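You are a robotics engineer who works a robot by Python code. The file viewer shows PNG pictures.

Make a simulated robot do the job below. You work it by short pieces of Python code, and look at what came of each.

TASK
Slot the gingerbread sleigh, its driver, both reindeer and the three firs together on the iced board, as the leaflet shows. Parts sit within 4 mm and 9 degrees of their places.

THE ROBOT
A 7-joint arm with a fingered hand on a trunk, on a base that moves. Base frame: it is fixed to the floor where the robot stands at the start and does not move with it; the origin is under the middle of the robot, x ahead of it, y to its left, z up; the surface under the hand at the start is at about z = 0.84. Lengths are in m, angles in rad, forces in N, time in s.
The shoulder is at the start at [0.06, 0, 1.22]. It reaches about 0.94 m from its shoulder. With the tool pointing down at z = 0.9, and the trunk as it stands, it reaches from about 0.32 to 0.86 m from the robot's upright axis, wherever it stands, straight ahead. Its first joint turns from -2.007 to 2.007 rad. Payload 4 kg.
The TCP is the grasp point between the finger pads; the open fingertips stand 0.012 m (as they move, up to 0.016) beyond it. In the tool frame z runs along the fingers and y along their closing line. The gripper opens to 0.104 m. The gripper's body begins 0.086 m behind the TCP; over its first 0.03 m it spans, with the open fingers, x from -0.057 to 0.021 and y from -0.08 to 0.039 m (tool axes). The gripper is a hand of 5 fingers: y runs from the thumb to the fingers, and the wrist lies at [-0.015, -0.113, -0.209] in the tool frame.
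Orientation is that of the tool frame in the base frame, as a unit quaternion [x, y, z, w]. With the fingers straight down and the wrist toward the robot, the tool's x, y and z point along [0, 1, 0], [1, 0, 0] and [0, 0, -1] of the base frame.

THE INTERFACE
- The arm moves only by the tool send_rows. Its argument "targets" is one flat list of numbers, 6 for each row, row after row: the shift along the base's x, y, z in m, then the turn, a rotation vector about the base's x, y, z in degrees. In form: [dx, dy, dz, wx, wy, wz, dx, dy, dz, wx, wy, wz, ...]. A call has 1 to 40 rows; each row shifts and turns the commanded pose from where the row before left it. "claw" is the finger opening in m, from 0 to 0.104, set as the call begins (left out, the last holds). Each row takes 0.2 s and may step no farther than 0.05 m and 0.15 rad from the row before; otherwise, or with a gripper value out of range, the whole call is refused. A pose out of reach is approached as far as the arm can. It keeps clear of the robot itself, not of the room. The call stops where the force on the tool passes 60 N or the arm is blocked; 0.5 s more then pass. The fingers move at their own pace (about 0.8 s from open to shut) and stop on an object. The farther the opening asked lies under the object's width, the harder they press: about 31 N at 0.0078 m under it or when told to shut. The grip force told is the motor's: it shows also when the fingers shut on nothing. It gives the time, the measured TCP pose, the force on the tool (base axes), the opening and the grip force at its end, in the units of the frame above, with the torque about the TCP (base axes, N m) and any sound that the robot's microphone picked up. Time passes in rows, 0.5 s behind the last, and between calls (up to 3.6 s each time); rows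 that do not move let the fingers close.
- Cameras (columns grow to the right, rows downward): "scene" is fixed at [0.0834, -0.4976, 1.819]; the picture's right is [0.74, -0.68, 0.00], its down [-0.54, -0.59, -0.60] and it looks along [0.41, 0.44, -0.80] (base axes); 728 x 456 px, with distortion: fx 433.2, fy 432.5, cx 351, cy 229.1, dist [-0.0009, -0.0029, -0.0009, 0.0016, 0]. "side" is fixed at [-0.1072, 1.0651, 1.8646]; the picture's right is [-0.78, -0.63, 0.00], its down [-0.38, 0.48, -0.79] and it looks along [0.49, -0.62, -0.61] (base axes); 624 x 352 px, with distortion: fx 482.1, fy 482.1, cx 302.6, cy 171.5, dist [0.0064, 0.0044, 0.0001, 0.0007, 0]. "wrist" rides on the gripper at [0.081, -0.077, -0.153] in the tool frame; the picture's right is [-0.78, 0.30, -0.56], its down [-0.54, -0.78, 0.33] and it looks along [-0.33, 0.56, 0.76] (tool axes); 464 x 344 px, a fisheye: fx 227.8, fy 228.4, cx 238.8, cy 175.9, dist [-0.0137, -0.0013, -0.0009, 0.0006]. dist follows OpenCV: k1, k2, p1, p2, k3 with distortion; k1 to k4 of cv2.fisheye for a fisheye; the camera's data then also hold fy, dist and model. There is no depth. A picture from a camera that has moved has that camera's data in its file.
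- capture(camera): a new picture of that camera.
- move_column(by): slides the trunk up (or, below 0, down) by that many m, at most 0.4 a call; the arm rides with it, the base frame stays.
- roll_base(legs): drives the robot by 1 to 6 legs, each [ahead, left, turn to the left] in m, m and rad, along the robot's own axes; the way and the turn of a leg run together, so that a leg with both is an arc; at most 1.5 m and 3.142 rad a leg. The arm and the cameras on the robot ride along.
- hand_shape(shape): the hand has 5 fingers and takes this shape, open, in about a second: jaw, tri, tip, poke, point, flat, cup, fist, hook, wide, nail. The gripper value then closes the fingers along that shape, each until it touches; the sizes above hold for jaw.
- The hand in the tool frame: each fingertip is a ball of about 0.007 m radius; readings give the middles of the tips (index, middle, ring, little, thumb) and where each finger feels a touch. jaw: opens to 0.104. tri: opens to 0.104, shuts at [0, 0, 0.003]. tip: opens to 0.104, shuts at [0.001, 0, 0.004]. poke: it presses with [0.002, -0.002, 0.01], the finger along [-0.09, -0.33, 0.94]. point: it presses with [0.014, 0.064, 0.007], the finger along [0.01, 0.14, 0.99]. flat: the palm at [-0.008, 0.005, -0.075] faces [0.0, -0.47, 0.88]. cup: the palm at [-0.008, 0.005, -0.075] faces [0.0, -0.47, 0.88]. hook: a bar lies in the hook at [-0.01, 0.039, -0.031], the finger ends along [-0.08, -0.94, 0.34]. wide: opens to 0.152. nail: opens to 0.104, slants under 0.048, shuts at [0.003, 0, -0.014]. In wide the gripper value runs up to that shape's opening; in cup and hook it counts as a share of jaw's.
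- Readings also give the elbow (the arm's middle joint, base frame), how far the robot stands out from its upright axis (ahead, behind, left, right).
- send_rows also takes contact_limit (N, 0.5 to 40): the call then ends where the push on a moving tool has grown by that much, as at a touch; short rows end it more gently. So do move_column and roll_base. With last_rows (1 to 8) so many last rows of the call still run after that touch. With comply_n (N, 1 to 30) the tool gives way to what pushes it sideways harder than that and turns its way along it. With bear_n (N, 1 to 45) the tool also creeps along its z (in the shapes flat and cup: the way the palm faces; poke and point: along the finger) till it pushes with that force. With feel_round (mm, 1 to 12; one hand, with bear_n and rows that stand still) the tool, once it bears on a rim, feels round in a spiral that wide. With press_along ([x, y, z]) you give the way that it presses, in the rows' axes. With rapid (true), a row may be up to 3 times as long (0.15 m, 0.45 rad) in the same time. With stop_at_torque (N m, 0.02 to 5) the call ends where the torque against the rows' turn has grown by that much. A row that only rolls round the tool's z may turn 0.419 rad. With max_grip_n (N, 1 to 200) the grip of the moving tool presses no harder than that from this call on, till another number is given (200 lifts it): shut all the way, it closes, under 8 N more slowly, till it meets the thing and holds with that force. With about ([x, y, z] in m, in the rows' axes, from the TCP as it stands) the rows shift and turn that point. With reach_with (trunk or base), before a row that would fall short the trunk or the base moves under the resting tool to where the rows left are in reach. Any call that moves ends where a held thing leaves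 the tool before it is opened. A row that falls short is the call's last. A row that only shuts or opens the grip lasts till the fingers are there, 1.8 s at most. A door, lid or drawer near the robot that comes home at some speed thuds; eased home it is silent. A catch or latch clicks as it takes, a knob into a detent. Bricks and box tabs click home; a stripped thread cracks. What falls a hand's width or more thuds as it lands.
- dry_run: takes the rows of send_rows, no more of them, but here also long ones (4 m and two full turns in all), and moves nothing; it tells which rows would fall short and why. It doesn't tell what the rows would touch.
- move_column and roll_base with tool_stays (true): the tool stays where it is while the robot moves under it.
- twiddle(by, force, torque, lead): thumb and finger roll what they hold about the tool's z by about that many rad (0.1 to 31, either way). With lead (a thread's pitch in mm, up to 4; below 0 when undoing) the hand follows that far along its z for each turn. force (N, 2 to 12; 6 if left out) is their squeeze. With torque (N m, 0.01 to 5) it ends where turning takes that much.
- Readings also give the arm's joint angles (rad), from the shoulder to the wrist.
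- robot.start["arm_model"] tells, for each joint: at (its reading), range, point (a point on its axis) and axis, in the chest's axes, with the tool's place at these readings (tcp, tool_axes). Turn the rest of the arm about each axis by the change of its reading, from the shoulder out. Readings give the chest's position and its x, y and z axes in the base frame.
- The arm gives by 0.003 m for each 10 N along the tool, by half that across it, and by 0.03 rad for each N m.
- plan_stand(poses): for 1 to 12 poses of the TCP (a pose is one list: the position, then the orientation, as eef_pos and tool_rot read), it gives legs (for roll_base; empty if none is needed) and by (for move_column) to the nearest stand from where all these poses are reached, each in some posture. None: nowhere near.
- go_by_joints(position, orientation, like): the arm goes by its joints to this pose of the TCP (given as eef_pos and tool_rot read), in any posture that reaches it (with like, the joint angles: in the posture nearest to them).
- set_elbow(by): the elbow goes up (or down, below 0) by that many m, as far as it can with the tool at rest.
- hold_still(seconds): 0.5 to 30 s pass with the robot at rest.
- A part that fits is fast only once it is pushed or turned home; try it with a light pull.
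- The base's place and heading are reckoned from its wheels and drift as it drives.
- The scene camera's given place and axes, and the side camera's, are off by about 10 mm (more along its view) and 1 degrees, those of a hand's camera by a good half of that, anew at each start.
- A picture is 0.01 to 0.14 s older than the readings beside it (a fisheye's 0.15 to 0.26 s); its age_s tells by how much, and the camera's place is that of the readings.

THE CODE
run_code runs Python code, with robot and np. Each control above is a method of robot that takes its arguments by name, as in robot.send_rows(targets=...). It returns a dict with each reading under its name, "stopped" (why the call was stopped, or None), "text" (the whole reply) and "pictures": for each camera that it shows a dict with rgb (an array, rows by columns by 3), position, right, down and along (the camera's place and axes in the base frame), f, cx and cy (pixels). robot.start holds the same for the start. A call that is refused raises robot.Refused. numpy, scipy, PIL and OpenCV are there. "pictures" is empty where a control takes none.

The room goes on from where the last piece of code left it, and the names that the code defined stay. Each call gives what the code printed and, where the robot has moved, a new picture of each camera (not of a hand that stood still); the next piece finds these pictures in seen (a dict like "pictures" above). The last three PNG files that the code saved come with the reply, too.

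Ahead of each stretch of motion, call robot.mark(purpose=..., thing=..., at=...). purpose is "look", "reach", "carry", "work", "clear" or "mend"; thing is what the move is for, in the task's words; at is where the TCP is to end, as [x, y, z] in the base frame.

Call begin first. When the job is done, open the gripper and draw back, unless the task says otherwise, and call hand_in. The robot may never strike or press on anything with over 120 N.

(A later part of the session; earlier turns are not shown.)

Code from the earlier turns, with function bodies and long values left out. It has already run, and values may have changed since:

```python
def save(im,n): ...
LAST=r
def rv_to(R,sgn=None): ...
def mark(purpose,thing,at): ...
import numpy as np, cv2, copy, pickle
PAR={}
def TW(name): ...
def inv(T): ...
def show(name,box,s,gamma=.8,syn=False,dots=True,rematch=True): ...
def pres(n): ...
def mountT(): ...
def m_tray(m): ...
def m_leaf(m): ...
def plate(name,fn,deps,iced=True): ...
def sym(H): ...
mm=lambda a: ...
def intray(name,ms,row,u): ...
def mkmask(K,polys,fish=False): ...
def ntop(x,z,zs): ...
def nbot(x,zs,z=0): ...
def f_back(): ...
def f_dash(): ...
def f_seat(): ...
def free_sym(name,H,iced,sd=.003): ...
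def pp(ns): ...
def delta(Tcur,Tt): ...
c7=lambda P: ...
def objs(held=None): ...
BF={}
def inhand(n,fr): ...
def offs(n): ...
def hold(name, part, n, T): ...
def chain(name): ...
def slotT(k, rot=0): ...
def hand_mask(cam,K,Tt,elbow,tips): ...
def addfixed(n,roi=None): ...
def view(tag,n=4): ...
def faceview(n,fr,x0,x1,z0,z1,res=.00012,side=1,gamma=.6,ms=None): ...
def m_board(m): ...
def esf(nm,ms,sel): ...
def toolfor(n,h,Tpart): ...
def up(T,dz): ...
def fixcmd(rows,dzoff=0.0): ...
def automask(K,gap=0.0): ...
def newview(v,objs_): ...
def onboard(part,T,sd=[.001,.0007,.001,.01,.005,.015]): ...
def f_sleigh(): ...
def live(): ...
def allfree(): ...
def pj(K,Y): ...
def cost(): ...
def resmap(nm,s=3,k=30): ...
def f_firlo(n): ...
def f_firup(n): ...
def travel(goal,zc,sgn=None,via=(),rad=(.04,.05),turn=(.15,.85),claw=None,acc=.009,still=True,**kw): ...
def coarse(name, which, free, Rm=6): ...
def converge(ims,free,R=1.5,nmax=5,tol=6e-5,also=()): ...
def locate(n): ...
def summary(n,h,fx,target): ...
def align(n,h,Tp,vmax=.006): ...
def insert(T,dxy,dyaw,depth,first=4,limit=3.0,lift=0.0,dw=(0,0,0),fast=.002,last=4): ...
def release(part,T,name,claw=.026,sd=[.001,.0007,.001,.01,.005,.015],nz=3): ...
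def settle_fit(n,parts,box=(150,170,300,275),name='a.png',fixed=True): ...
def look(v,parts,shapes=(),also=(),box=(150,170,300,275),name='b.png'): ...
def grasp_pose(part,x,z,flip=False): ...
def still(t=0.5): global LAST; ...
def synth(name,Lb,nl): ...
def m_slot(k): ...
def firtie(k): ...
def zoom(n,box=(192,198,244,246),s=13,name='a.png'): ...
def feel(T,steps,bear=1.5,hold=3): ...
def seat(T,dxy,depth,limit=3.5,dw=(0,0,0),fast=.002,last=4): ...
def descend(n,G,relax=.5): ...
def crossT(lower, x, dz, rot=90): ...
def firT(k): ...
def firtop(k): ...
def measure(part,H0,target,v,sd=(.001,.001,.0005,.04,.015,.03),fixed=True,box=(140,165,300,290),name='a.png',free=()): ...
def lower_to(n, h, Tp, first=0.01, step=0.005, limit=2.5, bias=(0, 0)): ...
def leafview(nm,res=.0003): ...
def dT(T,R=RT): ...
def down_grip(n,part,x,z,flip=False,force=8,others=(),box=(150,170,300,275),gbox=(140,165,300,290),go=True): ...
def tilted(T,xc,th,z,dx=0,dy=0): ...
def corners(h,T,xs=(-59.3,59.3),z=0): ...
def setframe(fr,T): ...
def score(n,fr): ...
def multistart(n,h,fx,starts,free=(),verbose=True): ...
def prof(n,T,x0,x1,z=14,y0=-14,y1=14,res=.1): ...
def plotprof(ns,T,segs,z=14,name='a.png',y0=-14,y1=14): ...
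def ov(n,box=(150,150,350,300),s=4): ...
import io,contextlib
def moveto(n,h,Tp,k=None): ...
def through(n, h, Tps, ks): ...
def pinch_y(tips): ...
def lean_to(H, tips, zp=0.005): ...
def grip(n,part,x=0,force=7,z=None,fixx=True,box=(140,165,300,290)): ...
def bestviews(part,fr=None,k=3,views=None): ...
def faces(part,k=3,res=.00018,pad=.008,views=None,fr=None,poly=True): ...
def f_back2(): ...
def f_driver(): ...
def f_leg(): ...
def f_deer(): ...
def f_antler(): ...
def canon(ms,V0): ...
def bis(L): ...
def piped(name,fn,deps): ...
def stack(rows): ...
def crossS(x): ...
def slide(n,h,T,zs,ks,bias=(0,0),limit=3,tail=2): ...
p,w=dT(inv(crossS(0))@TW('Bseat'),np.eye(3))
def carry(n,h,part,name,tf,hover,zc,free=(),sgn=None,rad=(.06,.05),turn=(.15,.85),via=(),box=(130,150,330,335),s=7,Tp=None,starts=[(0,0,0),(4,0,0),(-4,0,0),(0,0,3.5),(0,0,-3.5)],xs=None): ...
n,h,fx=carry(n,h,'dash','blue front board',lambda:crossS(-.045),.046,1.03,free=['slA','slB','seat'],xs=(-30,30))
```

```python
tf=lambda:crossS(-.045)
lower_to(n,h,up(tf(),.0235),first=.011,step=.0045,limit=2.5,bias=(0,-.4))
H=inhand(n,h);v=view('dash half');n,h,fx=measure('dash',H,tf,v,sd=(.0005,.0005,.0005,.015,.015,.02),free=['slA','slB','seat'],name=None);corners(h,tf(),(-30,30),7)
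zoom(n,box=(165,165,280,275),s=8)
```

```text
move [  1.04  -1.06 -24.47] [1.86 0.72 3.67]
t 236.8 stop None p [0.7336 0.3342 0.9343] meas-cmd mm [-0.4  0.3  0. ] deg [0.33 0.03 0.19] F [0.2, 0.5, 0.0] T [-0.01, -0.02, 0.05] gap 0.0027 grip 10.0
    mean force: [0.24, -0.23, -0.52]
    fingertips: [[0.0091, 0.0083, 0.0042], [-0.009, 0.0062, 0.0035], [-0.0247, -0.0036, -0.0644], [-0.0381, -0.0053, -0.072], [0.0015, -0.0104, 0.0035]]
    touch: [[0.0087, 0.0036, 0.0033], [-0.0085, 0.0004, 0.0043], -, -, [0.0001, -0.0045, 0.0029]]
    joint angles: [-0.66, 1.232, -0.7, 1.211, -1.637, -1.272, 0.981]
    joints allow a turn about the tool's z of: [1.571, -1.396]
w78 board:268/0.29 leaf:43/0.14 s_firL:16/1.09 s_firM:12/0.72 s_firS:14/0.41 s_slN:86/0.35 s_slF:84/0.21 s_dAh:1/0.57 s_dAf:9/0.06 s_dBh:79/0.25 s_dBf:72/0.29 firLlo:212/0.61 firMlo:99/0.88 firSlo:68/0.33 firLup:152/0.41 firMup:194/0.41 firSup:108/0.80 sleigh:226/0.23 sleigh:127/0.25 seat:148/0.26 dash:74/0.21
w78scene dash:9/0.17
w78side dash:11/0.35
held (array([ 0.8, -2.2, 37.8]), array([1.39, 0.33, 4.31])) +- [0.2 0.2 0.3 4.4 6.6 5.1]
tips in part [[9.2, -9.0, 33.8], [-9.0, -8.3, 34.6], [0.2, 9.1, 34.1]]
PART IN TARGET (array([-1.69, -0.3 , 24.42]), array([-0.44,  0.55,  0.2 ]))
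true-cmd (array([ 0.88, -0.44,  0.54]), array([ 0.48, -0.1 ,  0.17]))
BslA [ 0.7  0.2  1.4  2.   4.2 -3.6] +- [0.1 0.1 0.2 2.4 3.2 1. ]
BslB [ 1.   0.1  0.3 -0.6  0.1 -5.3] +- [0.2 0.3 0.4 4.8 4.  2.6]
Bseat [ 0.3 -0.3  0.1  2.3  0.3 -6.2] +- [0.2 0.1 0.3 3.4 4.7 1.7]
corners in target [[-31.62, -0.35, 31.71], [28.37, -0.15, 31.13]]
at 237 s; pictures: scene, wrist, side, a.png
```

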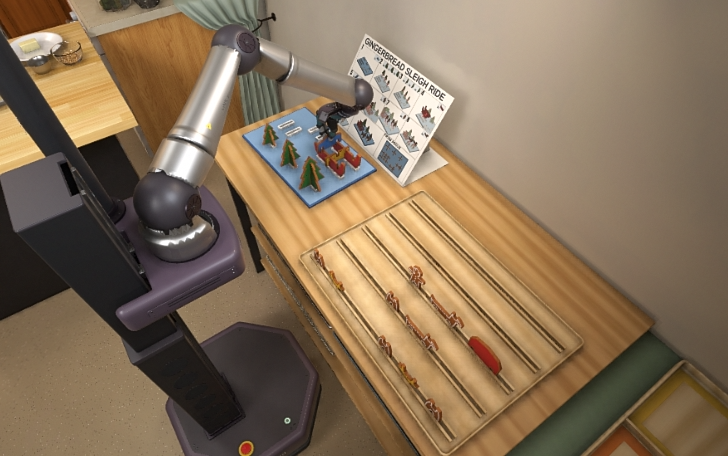

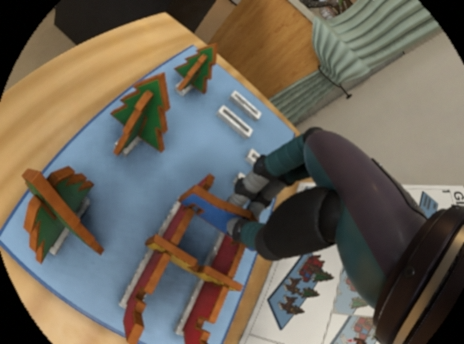

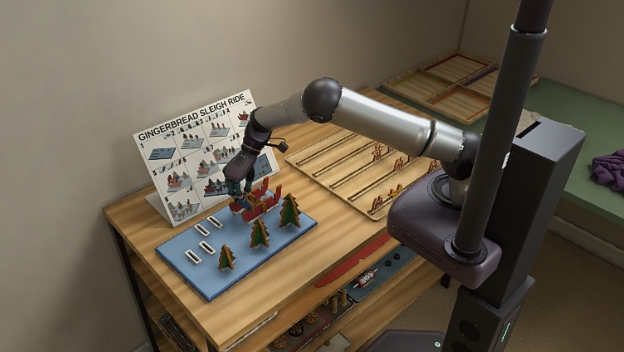

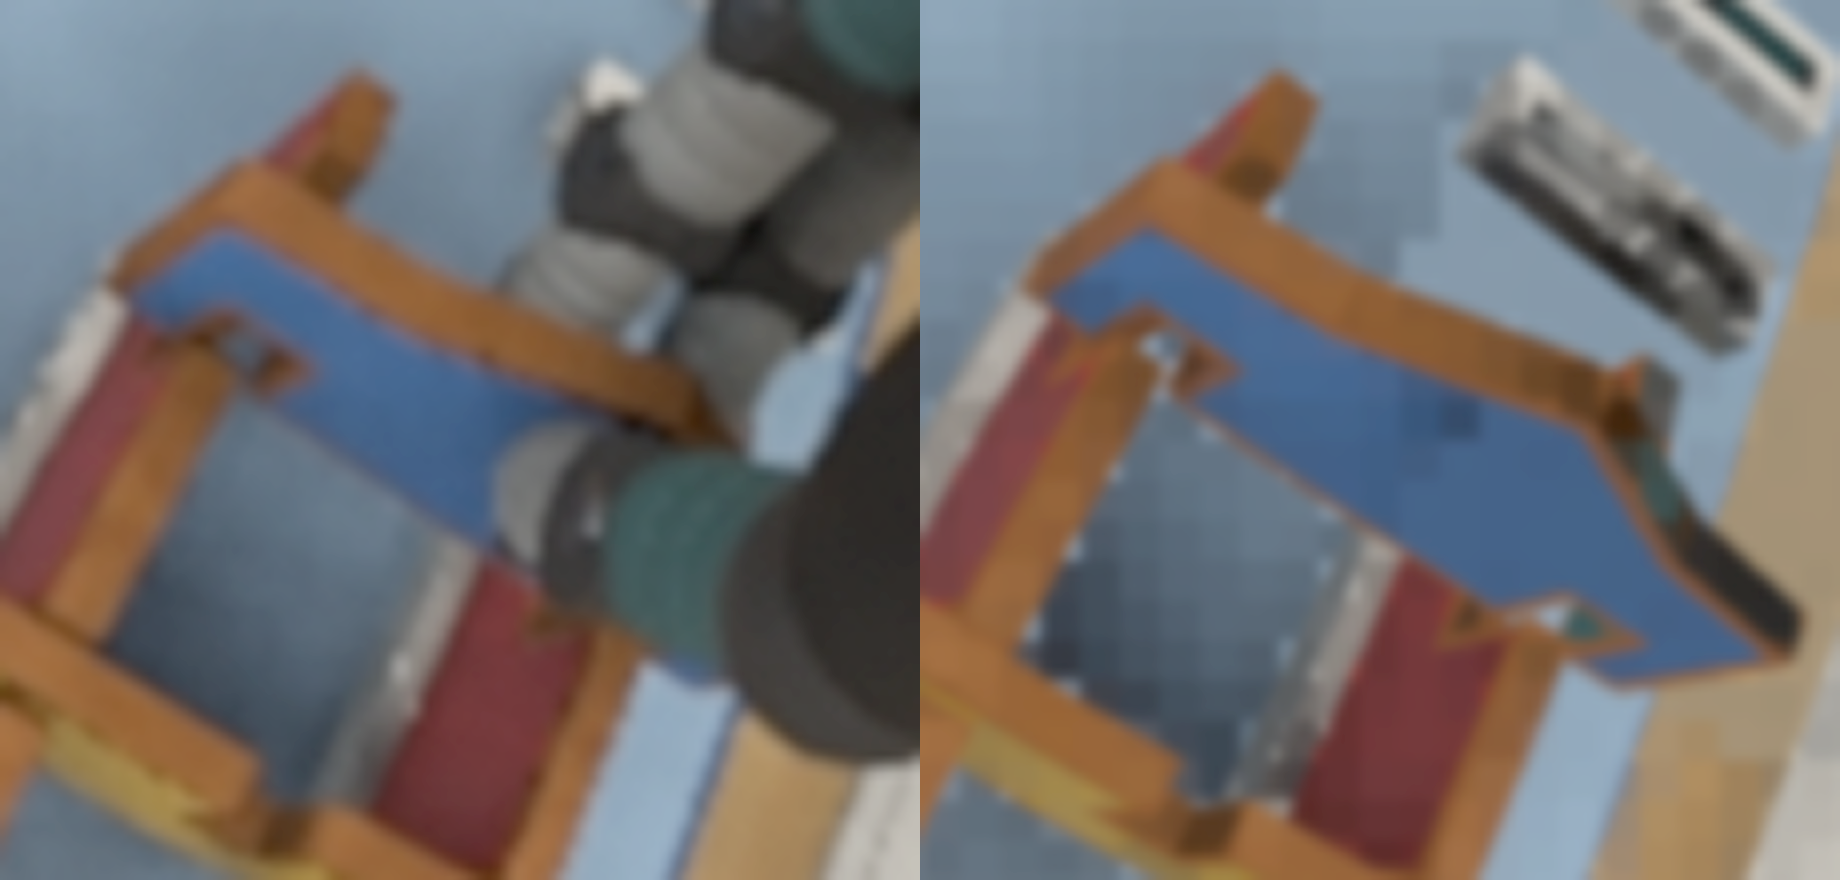

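```python
A=tf();mark('work','blue front board',toolfor(n,h,A)[:3,3])
slide(n,h,A,[22.5,12,3,-1.5],[2,7,3,4])
H=inhand(n,h);v=view('dash down');n,h,fx=measure('dash',H,tf,v,sd=(.0005,.0005,.0005,.03,.03,.02),free=['slA','slB','seat'],name=None);corners(h,tf(),(-30,30),7)
zoom(n,box=(165,165,280,275),s=7)
```

```text
leg [-1.34  0.11 -1.92] [-0.39  0.59 -0.19]
  leg [ -0.14   0.02 -10.5 ] [0. 0. 0.]
  leg [-0.12  0.02 -9.  ] [0. 0. 0.]
  leg [-0.06  0.01 -4.5 ] [0. 0. 0.]
t 240.7 stop stopped in row 17: the force on the tool changed by as much as was asked; the commanded pose now lies on the row's line, as far along as the tool got p [0.7318 0.3348 0.9102] meas-cmd mm [ -2.2   0.9 -24.1] deg [-0.13  0.38  0.31] F [0.6, 0.2, 1.1] T [0.02, -0.01, -0.03] gap 0.0026 grip 10.0
    fingertips: [[0.0091, 0.0083, 0.0042], [-0.009, 0.0062, 0.0035], [-0.0247, -0.0036, -0.0644], [-0.0381, -0.0053, -0.072], [0.0015, -0.0104, 0.0035]]
    touch: [[0.0093, 0.0028, 0.0036], [-0.0082, 0.001, 0.003], -, -, [-0.0007, -0.0056, 0.0023]]
    joint angles: [-0.653, 1.276, -0.684, 1.196, -1.625, -1.251, 0.969]
    joints allow a turn about the tool's z of: [4.014, -1.396]
    stopped in row 17: the force on the tool changed by as much as was asked; the commanded pose now lies on the row's line, as far along as the tool got
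w79 board:230/0.37 leaf:42/0.12 s_firL:22/1.18 s_firM:18/0.56 s_firS:13/0.14 s_slN:85/0.35 s_slF:69/0.31 s_dAf:8/0.23 s_dBh:83/0.31 s_dBf:74/0.27 firLlo:278/0.69 firMlo:106/0.91 firSlo:76/0.33 firLup:179/0.49 firMup:225/0.41 firSup:107/0.96 sleigh:259/0.29 sleigh:126/0.29 seat:160/0.28 dash:54/0.21
w79scene dash:3/0.61
w79side dash:5/0.90
held (array([ 0.36, -2.01, 37.87]), array([ 1.74, -0.23,  4.56])) +- [0.2 0.3 0.4 5.8 6.5 6.8]
tips in part [[9.4, -8.6, 34.0], [-8.9, -7.9, 34.6], [0.3, 9.5, 34.1]]
PART IN TARGET (array([ 0.29, -0.37,  0.89]), array([ 0.37,  0.93, -0.05]))
true-cmd (array([-0.02, -0.44,  1.06]), array([ 0.43, -0.3 ,  0.36]))
BslA [ 1.  -0.   1.4 -1.8  4.1 -0.1] +- [0.1 0.1 0.2 2.4 2.8 0.9]
BslB [ 1.3  0.2  0.2 -4.1 -0.6 -5.2] +- [0.2 0.3 0.4 5.3 4.  3.3]
Bseat [  0.1  -0.2   0.5   3.    6.5 -11.2] +- [0.1 0.1 0.3 3.2 4.1 1.6]
corners in target [[-29.59, -0.39, 8.38], [30.4, -0.44, 7.4]]
at 241 s; pictures: scene, wrist, side, a.png
```

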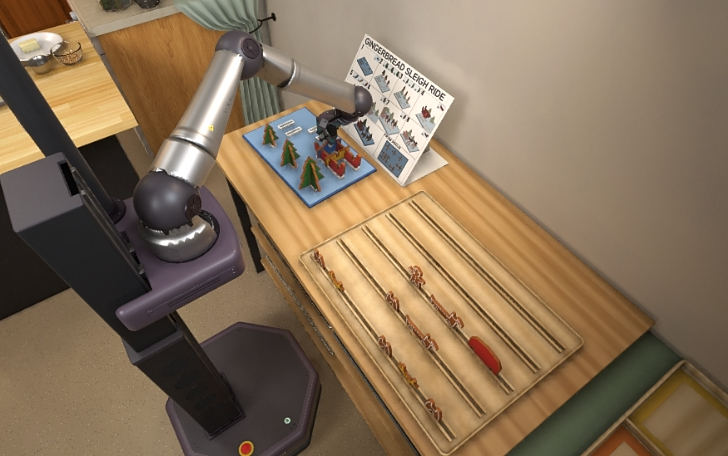

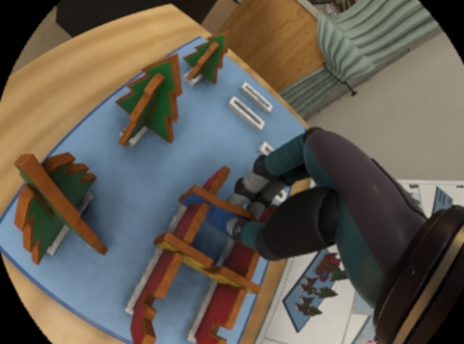

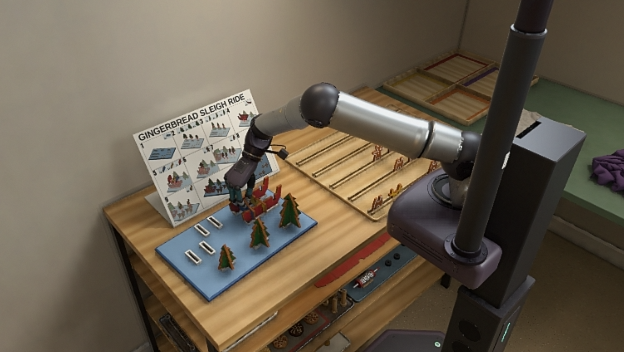

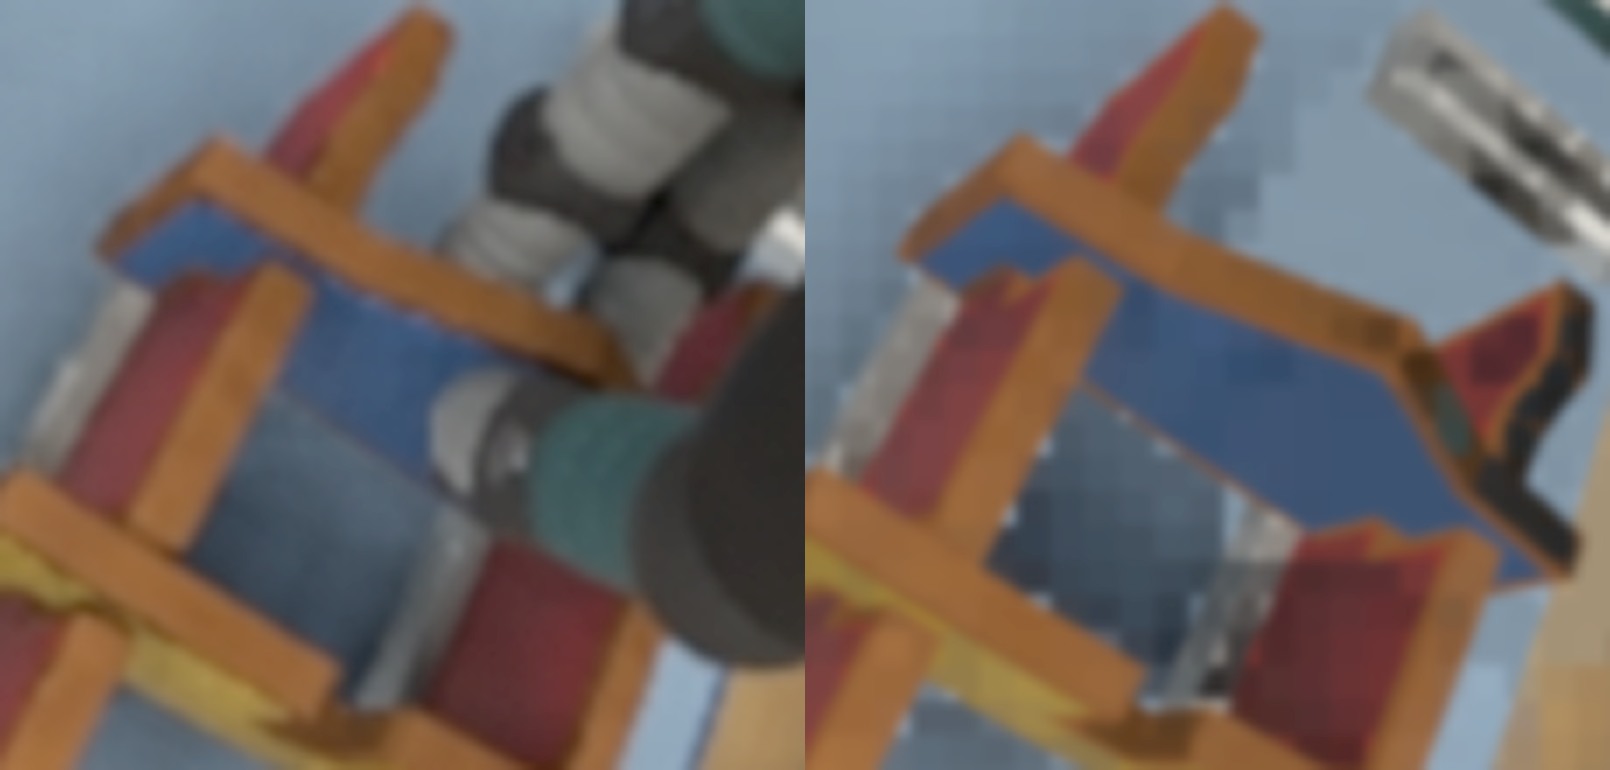

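```python
def letgo(part,tf,name,others=(),sd=[.001,.001,.0015,.03,.015,.03],box=(130,150,330,335),claw=.026,s=5):
    n=release(part,tf(),name,sd=sd,claw=claw);so=io.StringIO()
    with contextlib.redirect_stdout(so): settle_fit(n,[part]+list(others),name=None)
    p,w=dT(inv(tf())@TW(BF[part]),np.eye(3));print('RELEASED',part,p,w,'score',round(score(n,BF[part]),1));save(show(n,box,s,gamma=.7,rematch=False),'a.png');return n,p,w
def goto(part,name,x,z,zc,flip=False,sgn=None,hov=.05,rad=(.05,.07),turn=(.15,.85),others=(),claw=None):
    G=grasp_pose(part,x,z,flip);mark('reach',name,G[:3,3]);travel(up(G,hov),zc,sgn=sgn,rad=rad,turn=turn,acc=.011,claw=claw)
    v=view('over '+part);n=look(v,[part]+list(others),name=None);save(show(n,(130,150,330,300),5,gamma=.7,rematch=False),'b.png');return n
n,p,w=letgo('dash',tf,'blue front board',['slA','slB','seat'])
if np.abs(p).max()<2.2 and LAST['finger_gap']>.02: n=goto('back','red back board',0,.055,1.02)
```

```text
t 242.4 stop None p [0.7318 0.3348 0.91  ] meas-cmd mm [-0.5  0.7 -0.2] deg [ 0.26 -0.21  0.38] F [-0.5, -0.7, 0.8] T [0.01, 0.0, 0.01] gap 0.0262 grip 0.0
    mean force: [0.04, 0.06, 0.35]
    fingertips: [[0.0094, 0.0199, 0.0052], [-0.0087, 0.0202, 0.005], [-0.0251, -0.0071, -0.0564], [-0.0359, -0.0082, -0.0621], [0.0007, -0.0209, 0.0032]]
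    joint angles: [-0.653, 1.276, -0.684, 1.196, -1.625, -1.25, 0.967]
    joints allow a turn about the tool's z of: [4.014, -1.396]
RELEASED dash [0.29 0.37 1.29] [ 0.48 -0.39 -0.5 ] score 76.8
rows 26
t 248.8 stop None p [ 0.5432 -0.4147  0.9577] meas-cmd mm [-0.7 -1.1  0.2] deg [-0.42 -0.21  0.74] F [-0.1, -0.3, 0.5] T [0.01, 0.02, 0.01] gap 0.0262 grip 0.1
    mean force: [0.06, -0.07, 0.06]
    fingertips: [[0.0094, 0.0199, 0.0052], [-0.0087, 0.0202, 0.005], [-0.0254, -0.0071, -0.055], [-0.0359, -0.0082, -0.0621], [0.0007, -0.0209, 0.0032]]
    joint angles: [0.564, 1.342, -0.969, 1.084, -1.384, -1.196, 1.396]
    joints allow a turn about the tool's z of: [1.222, -0.873]
w81 tray:1441/0.24 driver:151/0.23 deer:213/0.30 back:90/0.25 leg:12/1.17 deer:52/1.30 antler:46/0.35
true-cmd (array([-0.82, -2.37, -0.81]), array([-0.43, -0.33,  0.67]))
Tback [-0.4  0.1  0.  -4.5  0.  -3. ] +- [0.2 0.2 0.  3.6 0.  2.5]
at 249 s; pictures: scene, wrist, side, a.png, b.png
```

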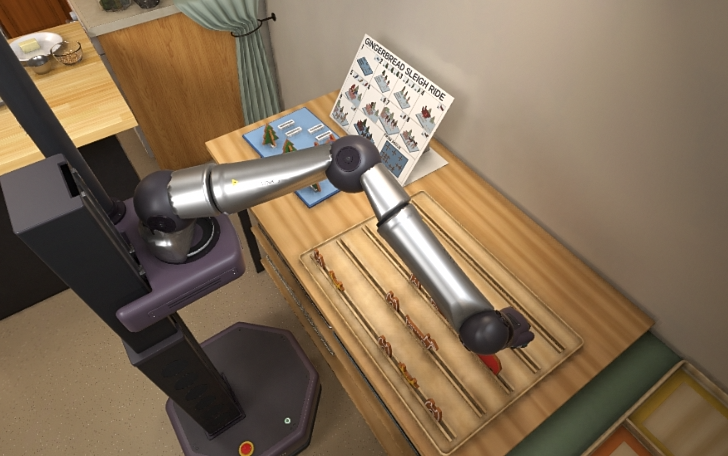

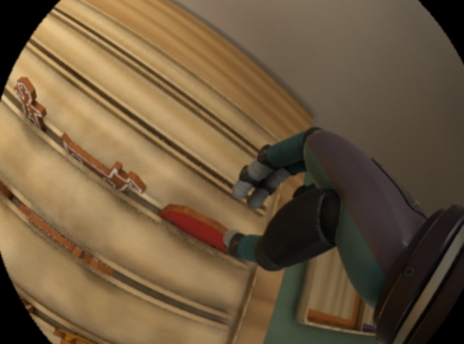

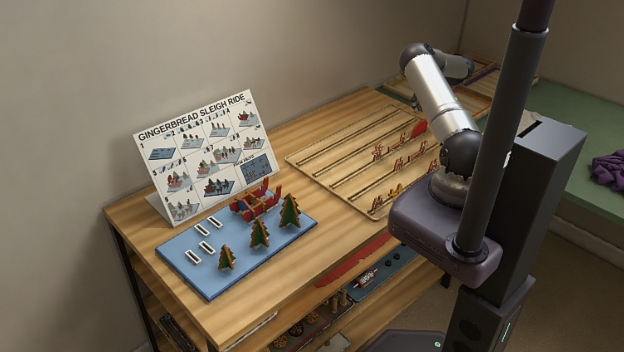

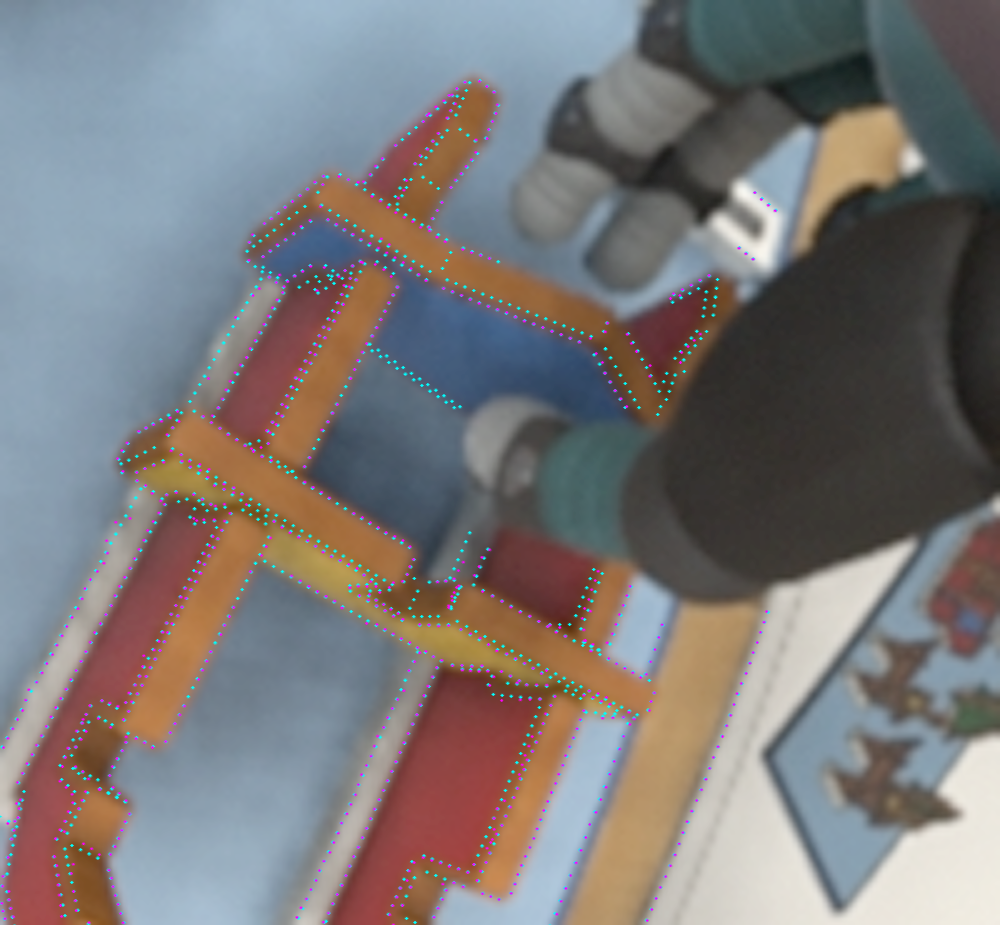

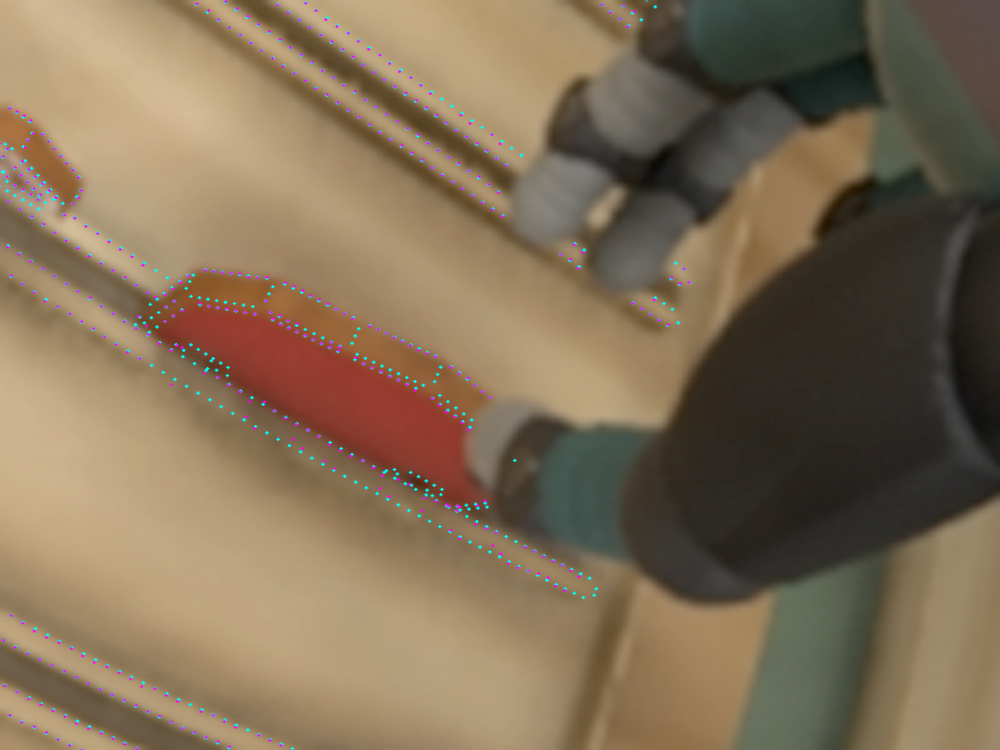

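```python
n,h,fx=down_grip(n,'back',0,.055,force=10,gbox=(150,165,300,280))
```

```text
down [ -0.7   1.2 -49.7] [ 0.43  0.33 -0.87]
t 250.1 stop None p [ 0.5423 -0.4115  0.9095] meas-cmd mm [-1.   0.9  1.7] deg [ 0.14 -0.29  0.56] F [-0.3, -0.5, -0.5] T [-0.01, 0.0, 0.01] gap 0.0262 grip 0.0
    mean force: [-0.16, -0.62, 0.11]
    fingertips: [[0.0094, 0.0199, 0.0052], [-0.0087, 0.0202, 0.005], [-0.0254, -0.0071, -0.055], [-0.0359, -0.0082, -0.0621], [0.0007, -0.0209, 0.0032]]
    joint angles: [0.576, 1.429, -0.948, 1.054, -1.325, -1.157, 1.374]
    joints allow a turn about the tool's z of: [1.222, -0.873]
w82 tray:1326/0.23 driver:139/0.25 deer:296/0.24 back:122/0.48 deer:73/1.06
true-cmd (array([-0.92,  0.38,  0.77]), array([-0.06, -0.56,  0.64]))
Tback [-0.5  0.2  0.  -2.5  0.  -7.5] +- [0.1 0.2 0.  2.9 0.  2.6]
grip point in tool [-2.   0.   5.2] [-0.08 -0.37  0.23]
shift [ 0.  -2.  -1.6]
t 251.9 stop None p [ 0.5424 -0.4142  0.906 ] meas-cmd mm [-0.9  0.2 -0.2] deg [ 0.06 -0.37  0.56] F [0.0, 0.7, 0.5] T [-0.01, 0.01, 0.02] gap 0.0015 grip 9.8
    mean force: [-0.05, -0.23, 0.27]
    fingertips: [[0.0088, 0.0104, 0.0039], [-0.0093, 0.0099, 0.0039], [-0.0257, -0.0079, -0.0596], [-0.0358, -0.007, -0.065], [0.0002, -0.0081, 0.0034]]
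    touch: [[0.0087, 0.0053, 0.0041], [-0.009, 0.0045, 0.0043], -, -, [-0.0001, -0.0025, 0.0035]]
    joint angles: [0.581, 1.433, -0.946, 1.049, -1.325, -1.157, 1.374]
    joints allow a turn about the tool's z of: [1.222, -0.698]
w83 tray:1319/0.24 driver:128/0.21 deer:302/0.25 deer:65/1.01 back:78/0.41
held (array([-0.87, -0.25, 59.42]), array([1.61, 0.28, 1.2 ])) +- [0.3 0.5 0.5 7.6 5.2 5.8]
tips in part [[10.2, -8.9, 55.7], [-8.0, -8.8, 55.8], [1.2, 9.4, 55.8]]
true-cmd (array([-0.91,  0.99, -0.1 ]), array([-0.1 , -0.6 ,  0.61]))
at 252 s; pictures: scene, wrist, side, a.png
```

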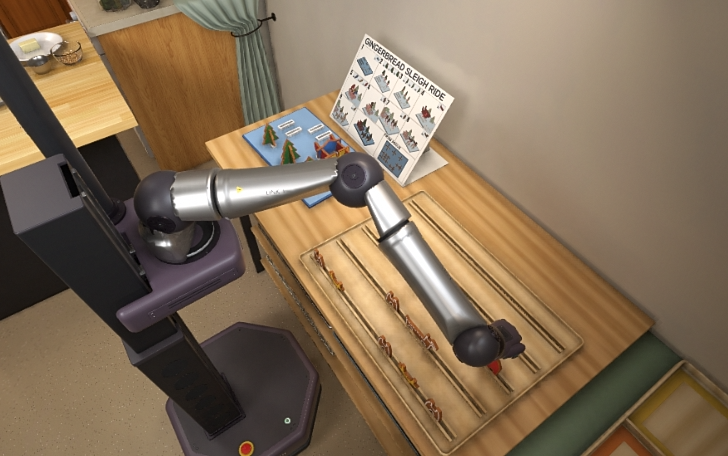

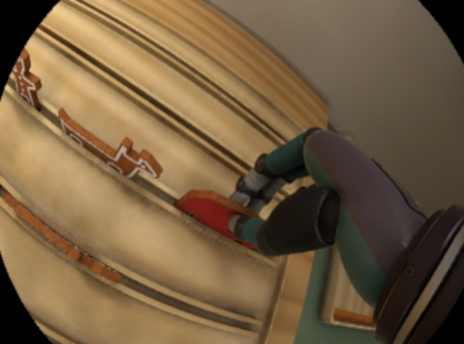

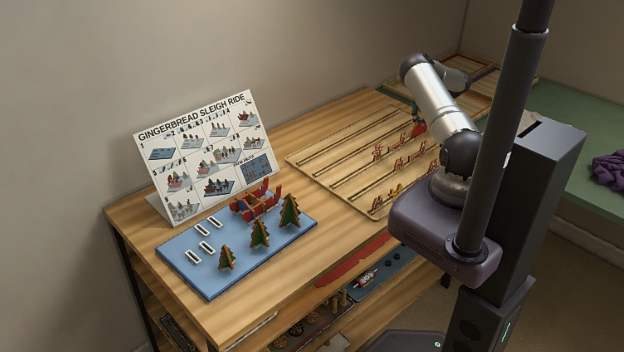

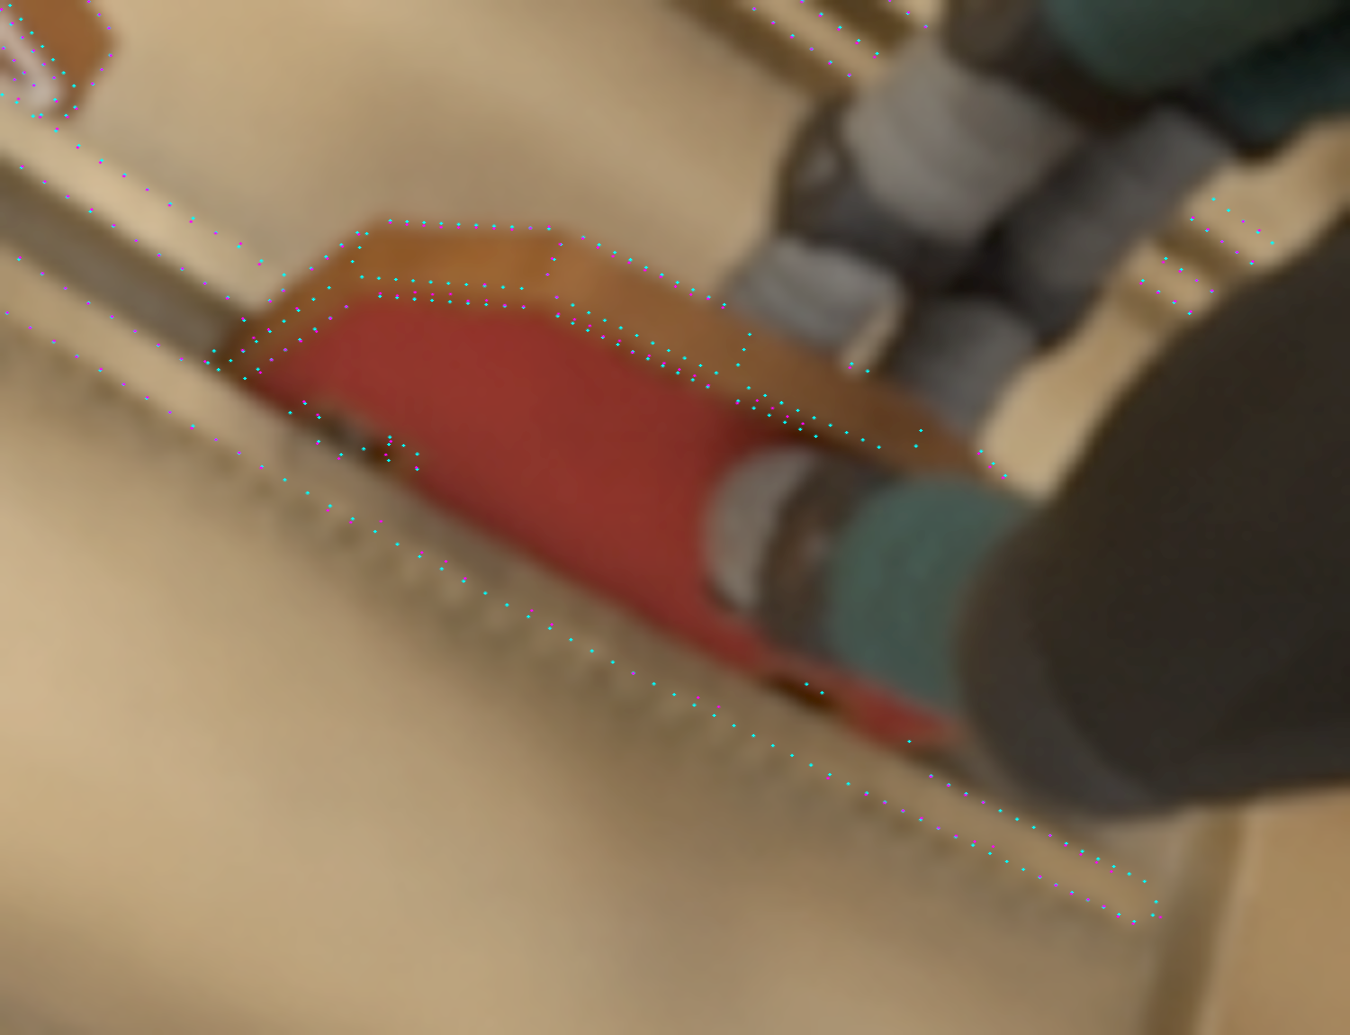

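```python
tf=lambda:crossS(.045)
n,h,fx=carry(n,h,'back','red back board',tf,.047,1.05,free=['slA','slB','seat','dash'],xs=(-30,30),rad=(.07,.04),box=(130,120,330,300))
```

```text
[0.7225 0.2413 0.9786] [ 0.7 -2.4 95.4]
rows 25
t 258.3 stop None p [0.7213 0.2418 0.9809] meas-cmd mm [-2.5 -0.2  1.8] deg [ 0.54 -0.1   0.26] F [0.1, 0.0, -0.3] T [0.01, 0.01, 0.0] gap 0.0005 grip 9.8
    mean force: [-0.18, 0.09, -0.49]
    fingertips: [[0.009, 0.01, 0.0039], [-0.0084, 0.0079, 0.0036], [-0.0247, -0.0048, -0.066], [-0.0366, -0.0059, -0.0697], [-0.0002, -0.008, 0.0046]]
    touch: [[0.0088, 0.0052, 0.0035], [-0.0084, 0.0036, 0.0041], -, -, [-0.001, -0.0037, 0.0041]]
    joint angles: [-0.56, 1.114, -0.761, 1.351, -1.689, -1.37, 0.885]
    joints allow a turn about the tool's z of: [1.571, -4.538]
(0, 0, 0) 92.3 (array([-1.05,  1.36, 58.69]), array([-0.55, -0.26,  3.58]))
(4, 0, 0) 91.0 (array([-1.04,  1.3 , 58.6 ]), array([-0.48, -0.26,  3.59]))
(-4, 0, 0) 92.1 (array([-1.07,  1.33, 58.72]), array([-0.5 , -0.26,  3.57]))
(0, 0, 3.5) 92.7 (array([-1.01,  1.31, 58.7 ]), array([-0.44, -0.11,  3.54]))
(0, 0, -3.5) 89.5 (array([-1.04,  1.36, 58.77]), array([-0.52, -0.27,  3.58]))
w84 board:261/0.21 leaf:155/0.16 s_firL:8/0.41 s_firM:10/0.46 s_firS:5/0.10 s_slN:43/0.40 s_slF:30/0.25 s_dAh:36/0.23 s_dAf:57/0.15 s_dBh:60/0.20 s_dBf:42/0.16 firLlo:108/0.34 firMlo:81/0.30 firSlo:44/0.47 firLup:181/0.52 firMup:130/0.37 firSup:79/0.80 sleigh:110/0.23 sleigh:72/0.24 seat:38/0.23 dash:74/0.38 back:108/0.30
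w84scene back:28/0.31
w84side back:24/0.47
held (array([-0.48,  0.87, 57.34]), array([-0.57,  0.27,  3.23])) +- [0.2 0.2 0.4 2.6 5.8 2.4]
tips in part [[10.2, -9.1, 53.3], [-7.2, -8.0, 53.7], [0.0, 8.4, 52.8]]
PART IN TARGET (array([-1.17, -2.99, 50.87]), array([-2.73,  0.21, -1.88]))
true-cmd (array([0.2 , 0.97, 1.33]), array([ 0.52, -0.21,  0.33]))
BslA [0.5 0.1 1.1 1.2 0.9 0.8] +- [0.3 0.2 0.4 3.9 3.  1.2]
BslB [ 0.5 -0.   0.8  1.6  5.1 -3.4] +- [0.3 0.2 0.4 4.6 3.4 1.9]
Bseat [  0.1  -0.7  -0.2 -23.2   4.2 -32.2] +- [ 0.2  0.5  0.5 11.4  7.4 11.4]
Bdash [ 0.2  0.2  1.6 18.   7.3 -8.4] +- [0.2 0.4 0.3 8.3 7.9 7.2]
corners in target [[-31.16, -2.0, 50.96], [28.81, -3.98, 50.79]]
at 258 s; pictures: scene, wrist, side, a.png
```

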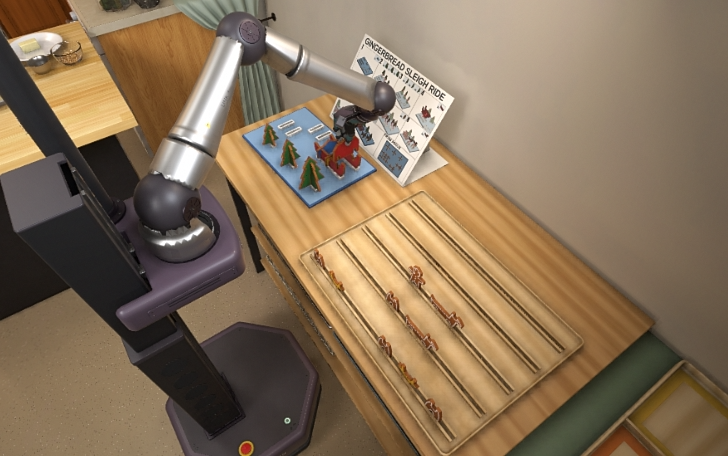

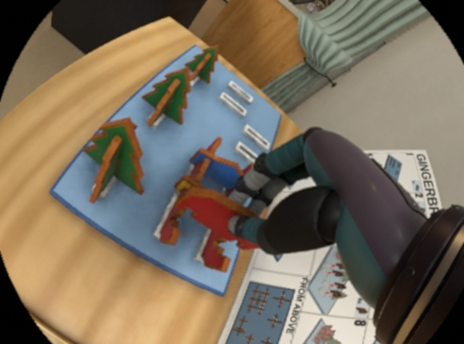

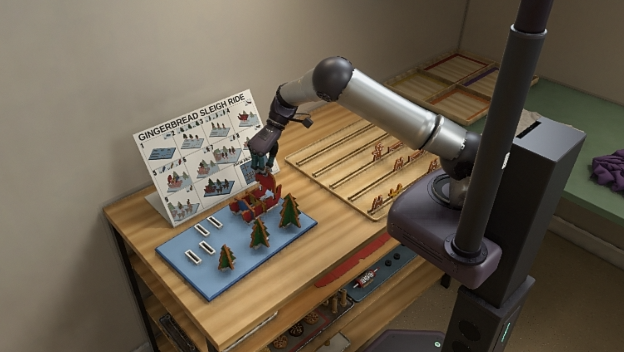

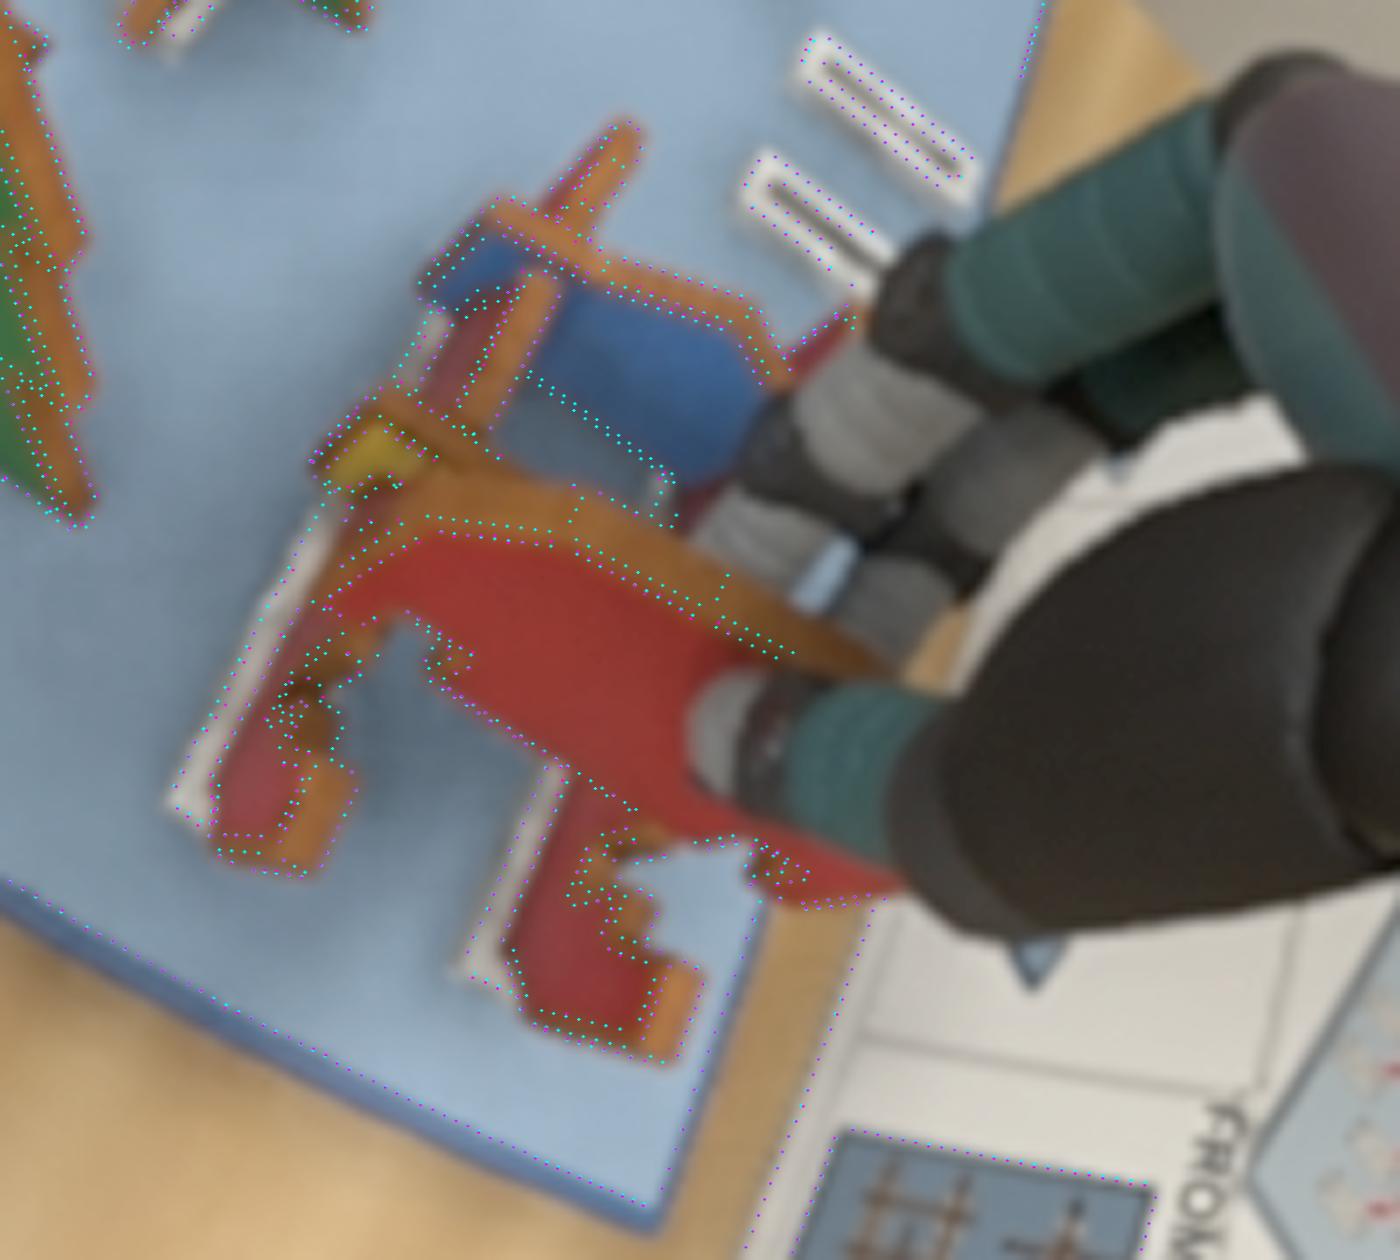

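```python
PAR['Bseat']['v'][:]=np.array([.15,-.3,.4,2.5,2,-8])*1e-3
lower_to(n,h,up(tf(),.024),first=.013,step=.0045,limit=2.5,bias=(0.3,-.3))
H=inhand(n,h);v=view('back half');n,h,fx=measure('back',H,tf,v,sd=(.0005,.0005,.0007,.015,.015,.02),free=['slA','slB'],name=None);corners(h,tf(),(-30,30),7)
zoom(n,box=(155,170,280,285),s=7)
```

```text
move [ -1.17   0.16 -26.79] [-2.7   0.46  1.88]
t 260.2 stop None p [0.7195 0.2427 0.954 ] meas-cmd mm [-3.1  0.5  1.6] deg [ 0.38 -0.47  0.45] F [-0.4, 0.4, -0.1] T [0.01, 0.01, 0.0] gap 0.0005 grip 10.1
    mean force: [0.02, 0.02, -0.47]
    fingertips: [[0.009, 0.01, 0.0039], [-0.0084, 0.0079, 0.0036], [-0.0247, -0.0048, -0.066], [-0.0366, -0.0059, -0.0697], [-0.0002, -0.008, 0.0046]]
    touch: [[0.0097, 0.0046, 0.0035], [-0.0087, 0.0039, 0.004], -, -, [-0.0012, -0.0029, 0.0041]]
    joint angles: [-0.576, 1.161, -0.757, 1.335, -1.7, -1.333, 0.862]
    joints allow a turn about the tool's z of: [1.745, -4.538]
w85 board:266/0.24 leaf:174/0.13 s_firL:7/0.54 s_firM:13/0.43 s_firS:6/0.41 s_slN:30/0.39 s_slF:20/0.37 s_dAh:36/0.21 s_dAf:51/0.17 s_dBh:61/0.13 s_dBf:54/0.16 firLlo:127/0.49 firMlo:97/0.36 firSlo:44/0.35 firLup:234/0.53 firMup:135/0.36 firSup:69/0.78 sleigh:126/0.27 sleigh:52/0.24 seat:54/0.56 dash:74/0.28 back:96/0.39
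w85scene back:20/0.10
w85side back:18/0.29
held (array([-0.49,  1.09, 57.73]), array([-0.69,  0.21,  2.61])) +- [0.2 0.1 0.4 2.6 4.7 2.4]
tips in part [[10.1, -9.1, 53.7], [-7.4, -7.8, 54.1], [0.1, 8.5, 53.2]]
PART IN TARGET (array([ 0.92,  0.38, 24.04]), array([-0.06,  0.31,  0.76]))
true-cmd (array([-0.77,  0.21,  1.47]), array([ 0.43, -0.55,  0.43]))
BslA [0.4 0.3 0.8 6.2 2.8 1.8] +- [0.3 0.2 0.4 3.7 2.8 1.1]
BslB [ 0.6  0.1  0.5 -2.   3.6 -5.2] +- [0.3 0.4 0.5 5.3 3.4 4.7]
corners in target [[-29.04, -0.01, 31.21], [30.95, 0.79, 30.88]]
at 260 s; pictures: scene, wrist, side, a.png
```

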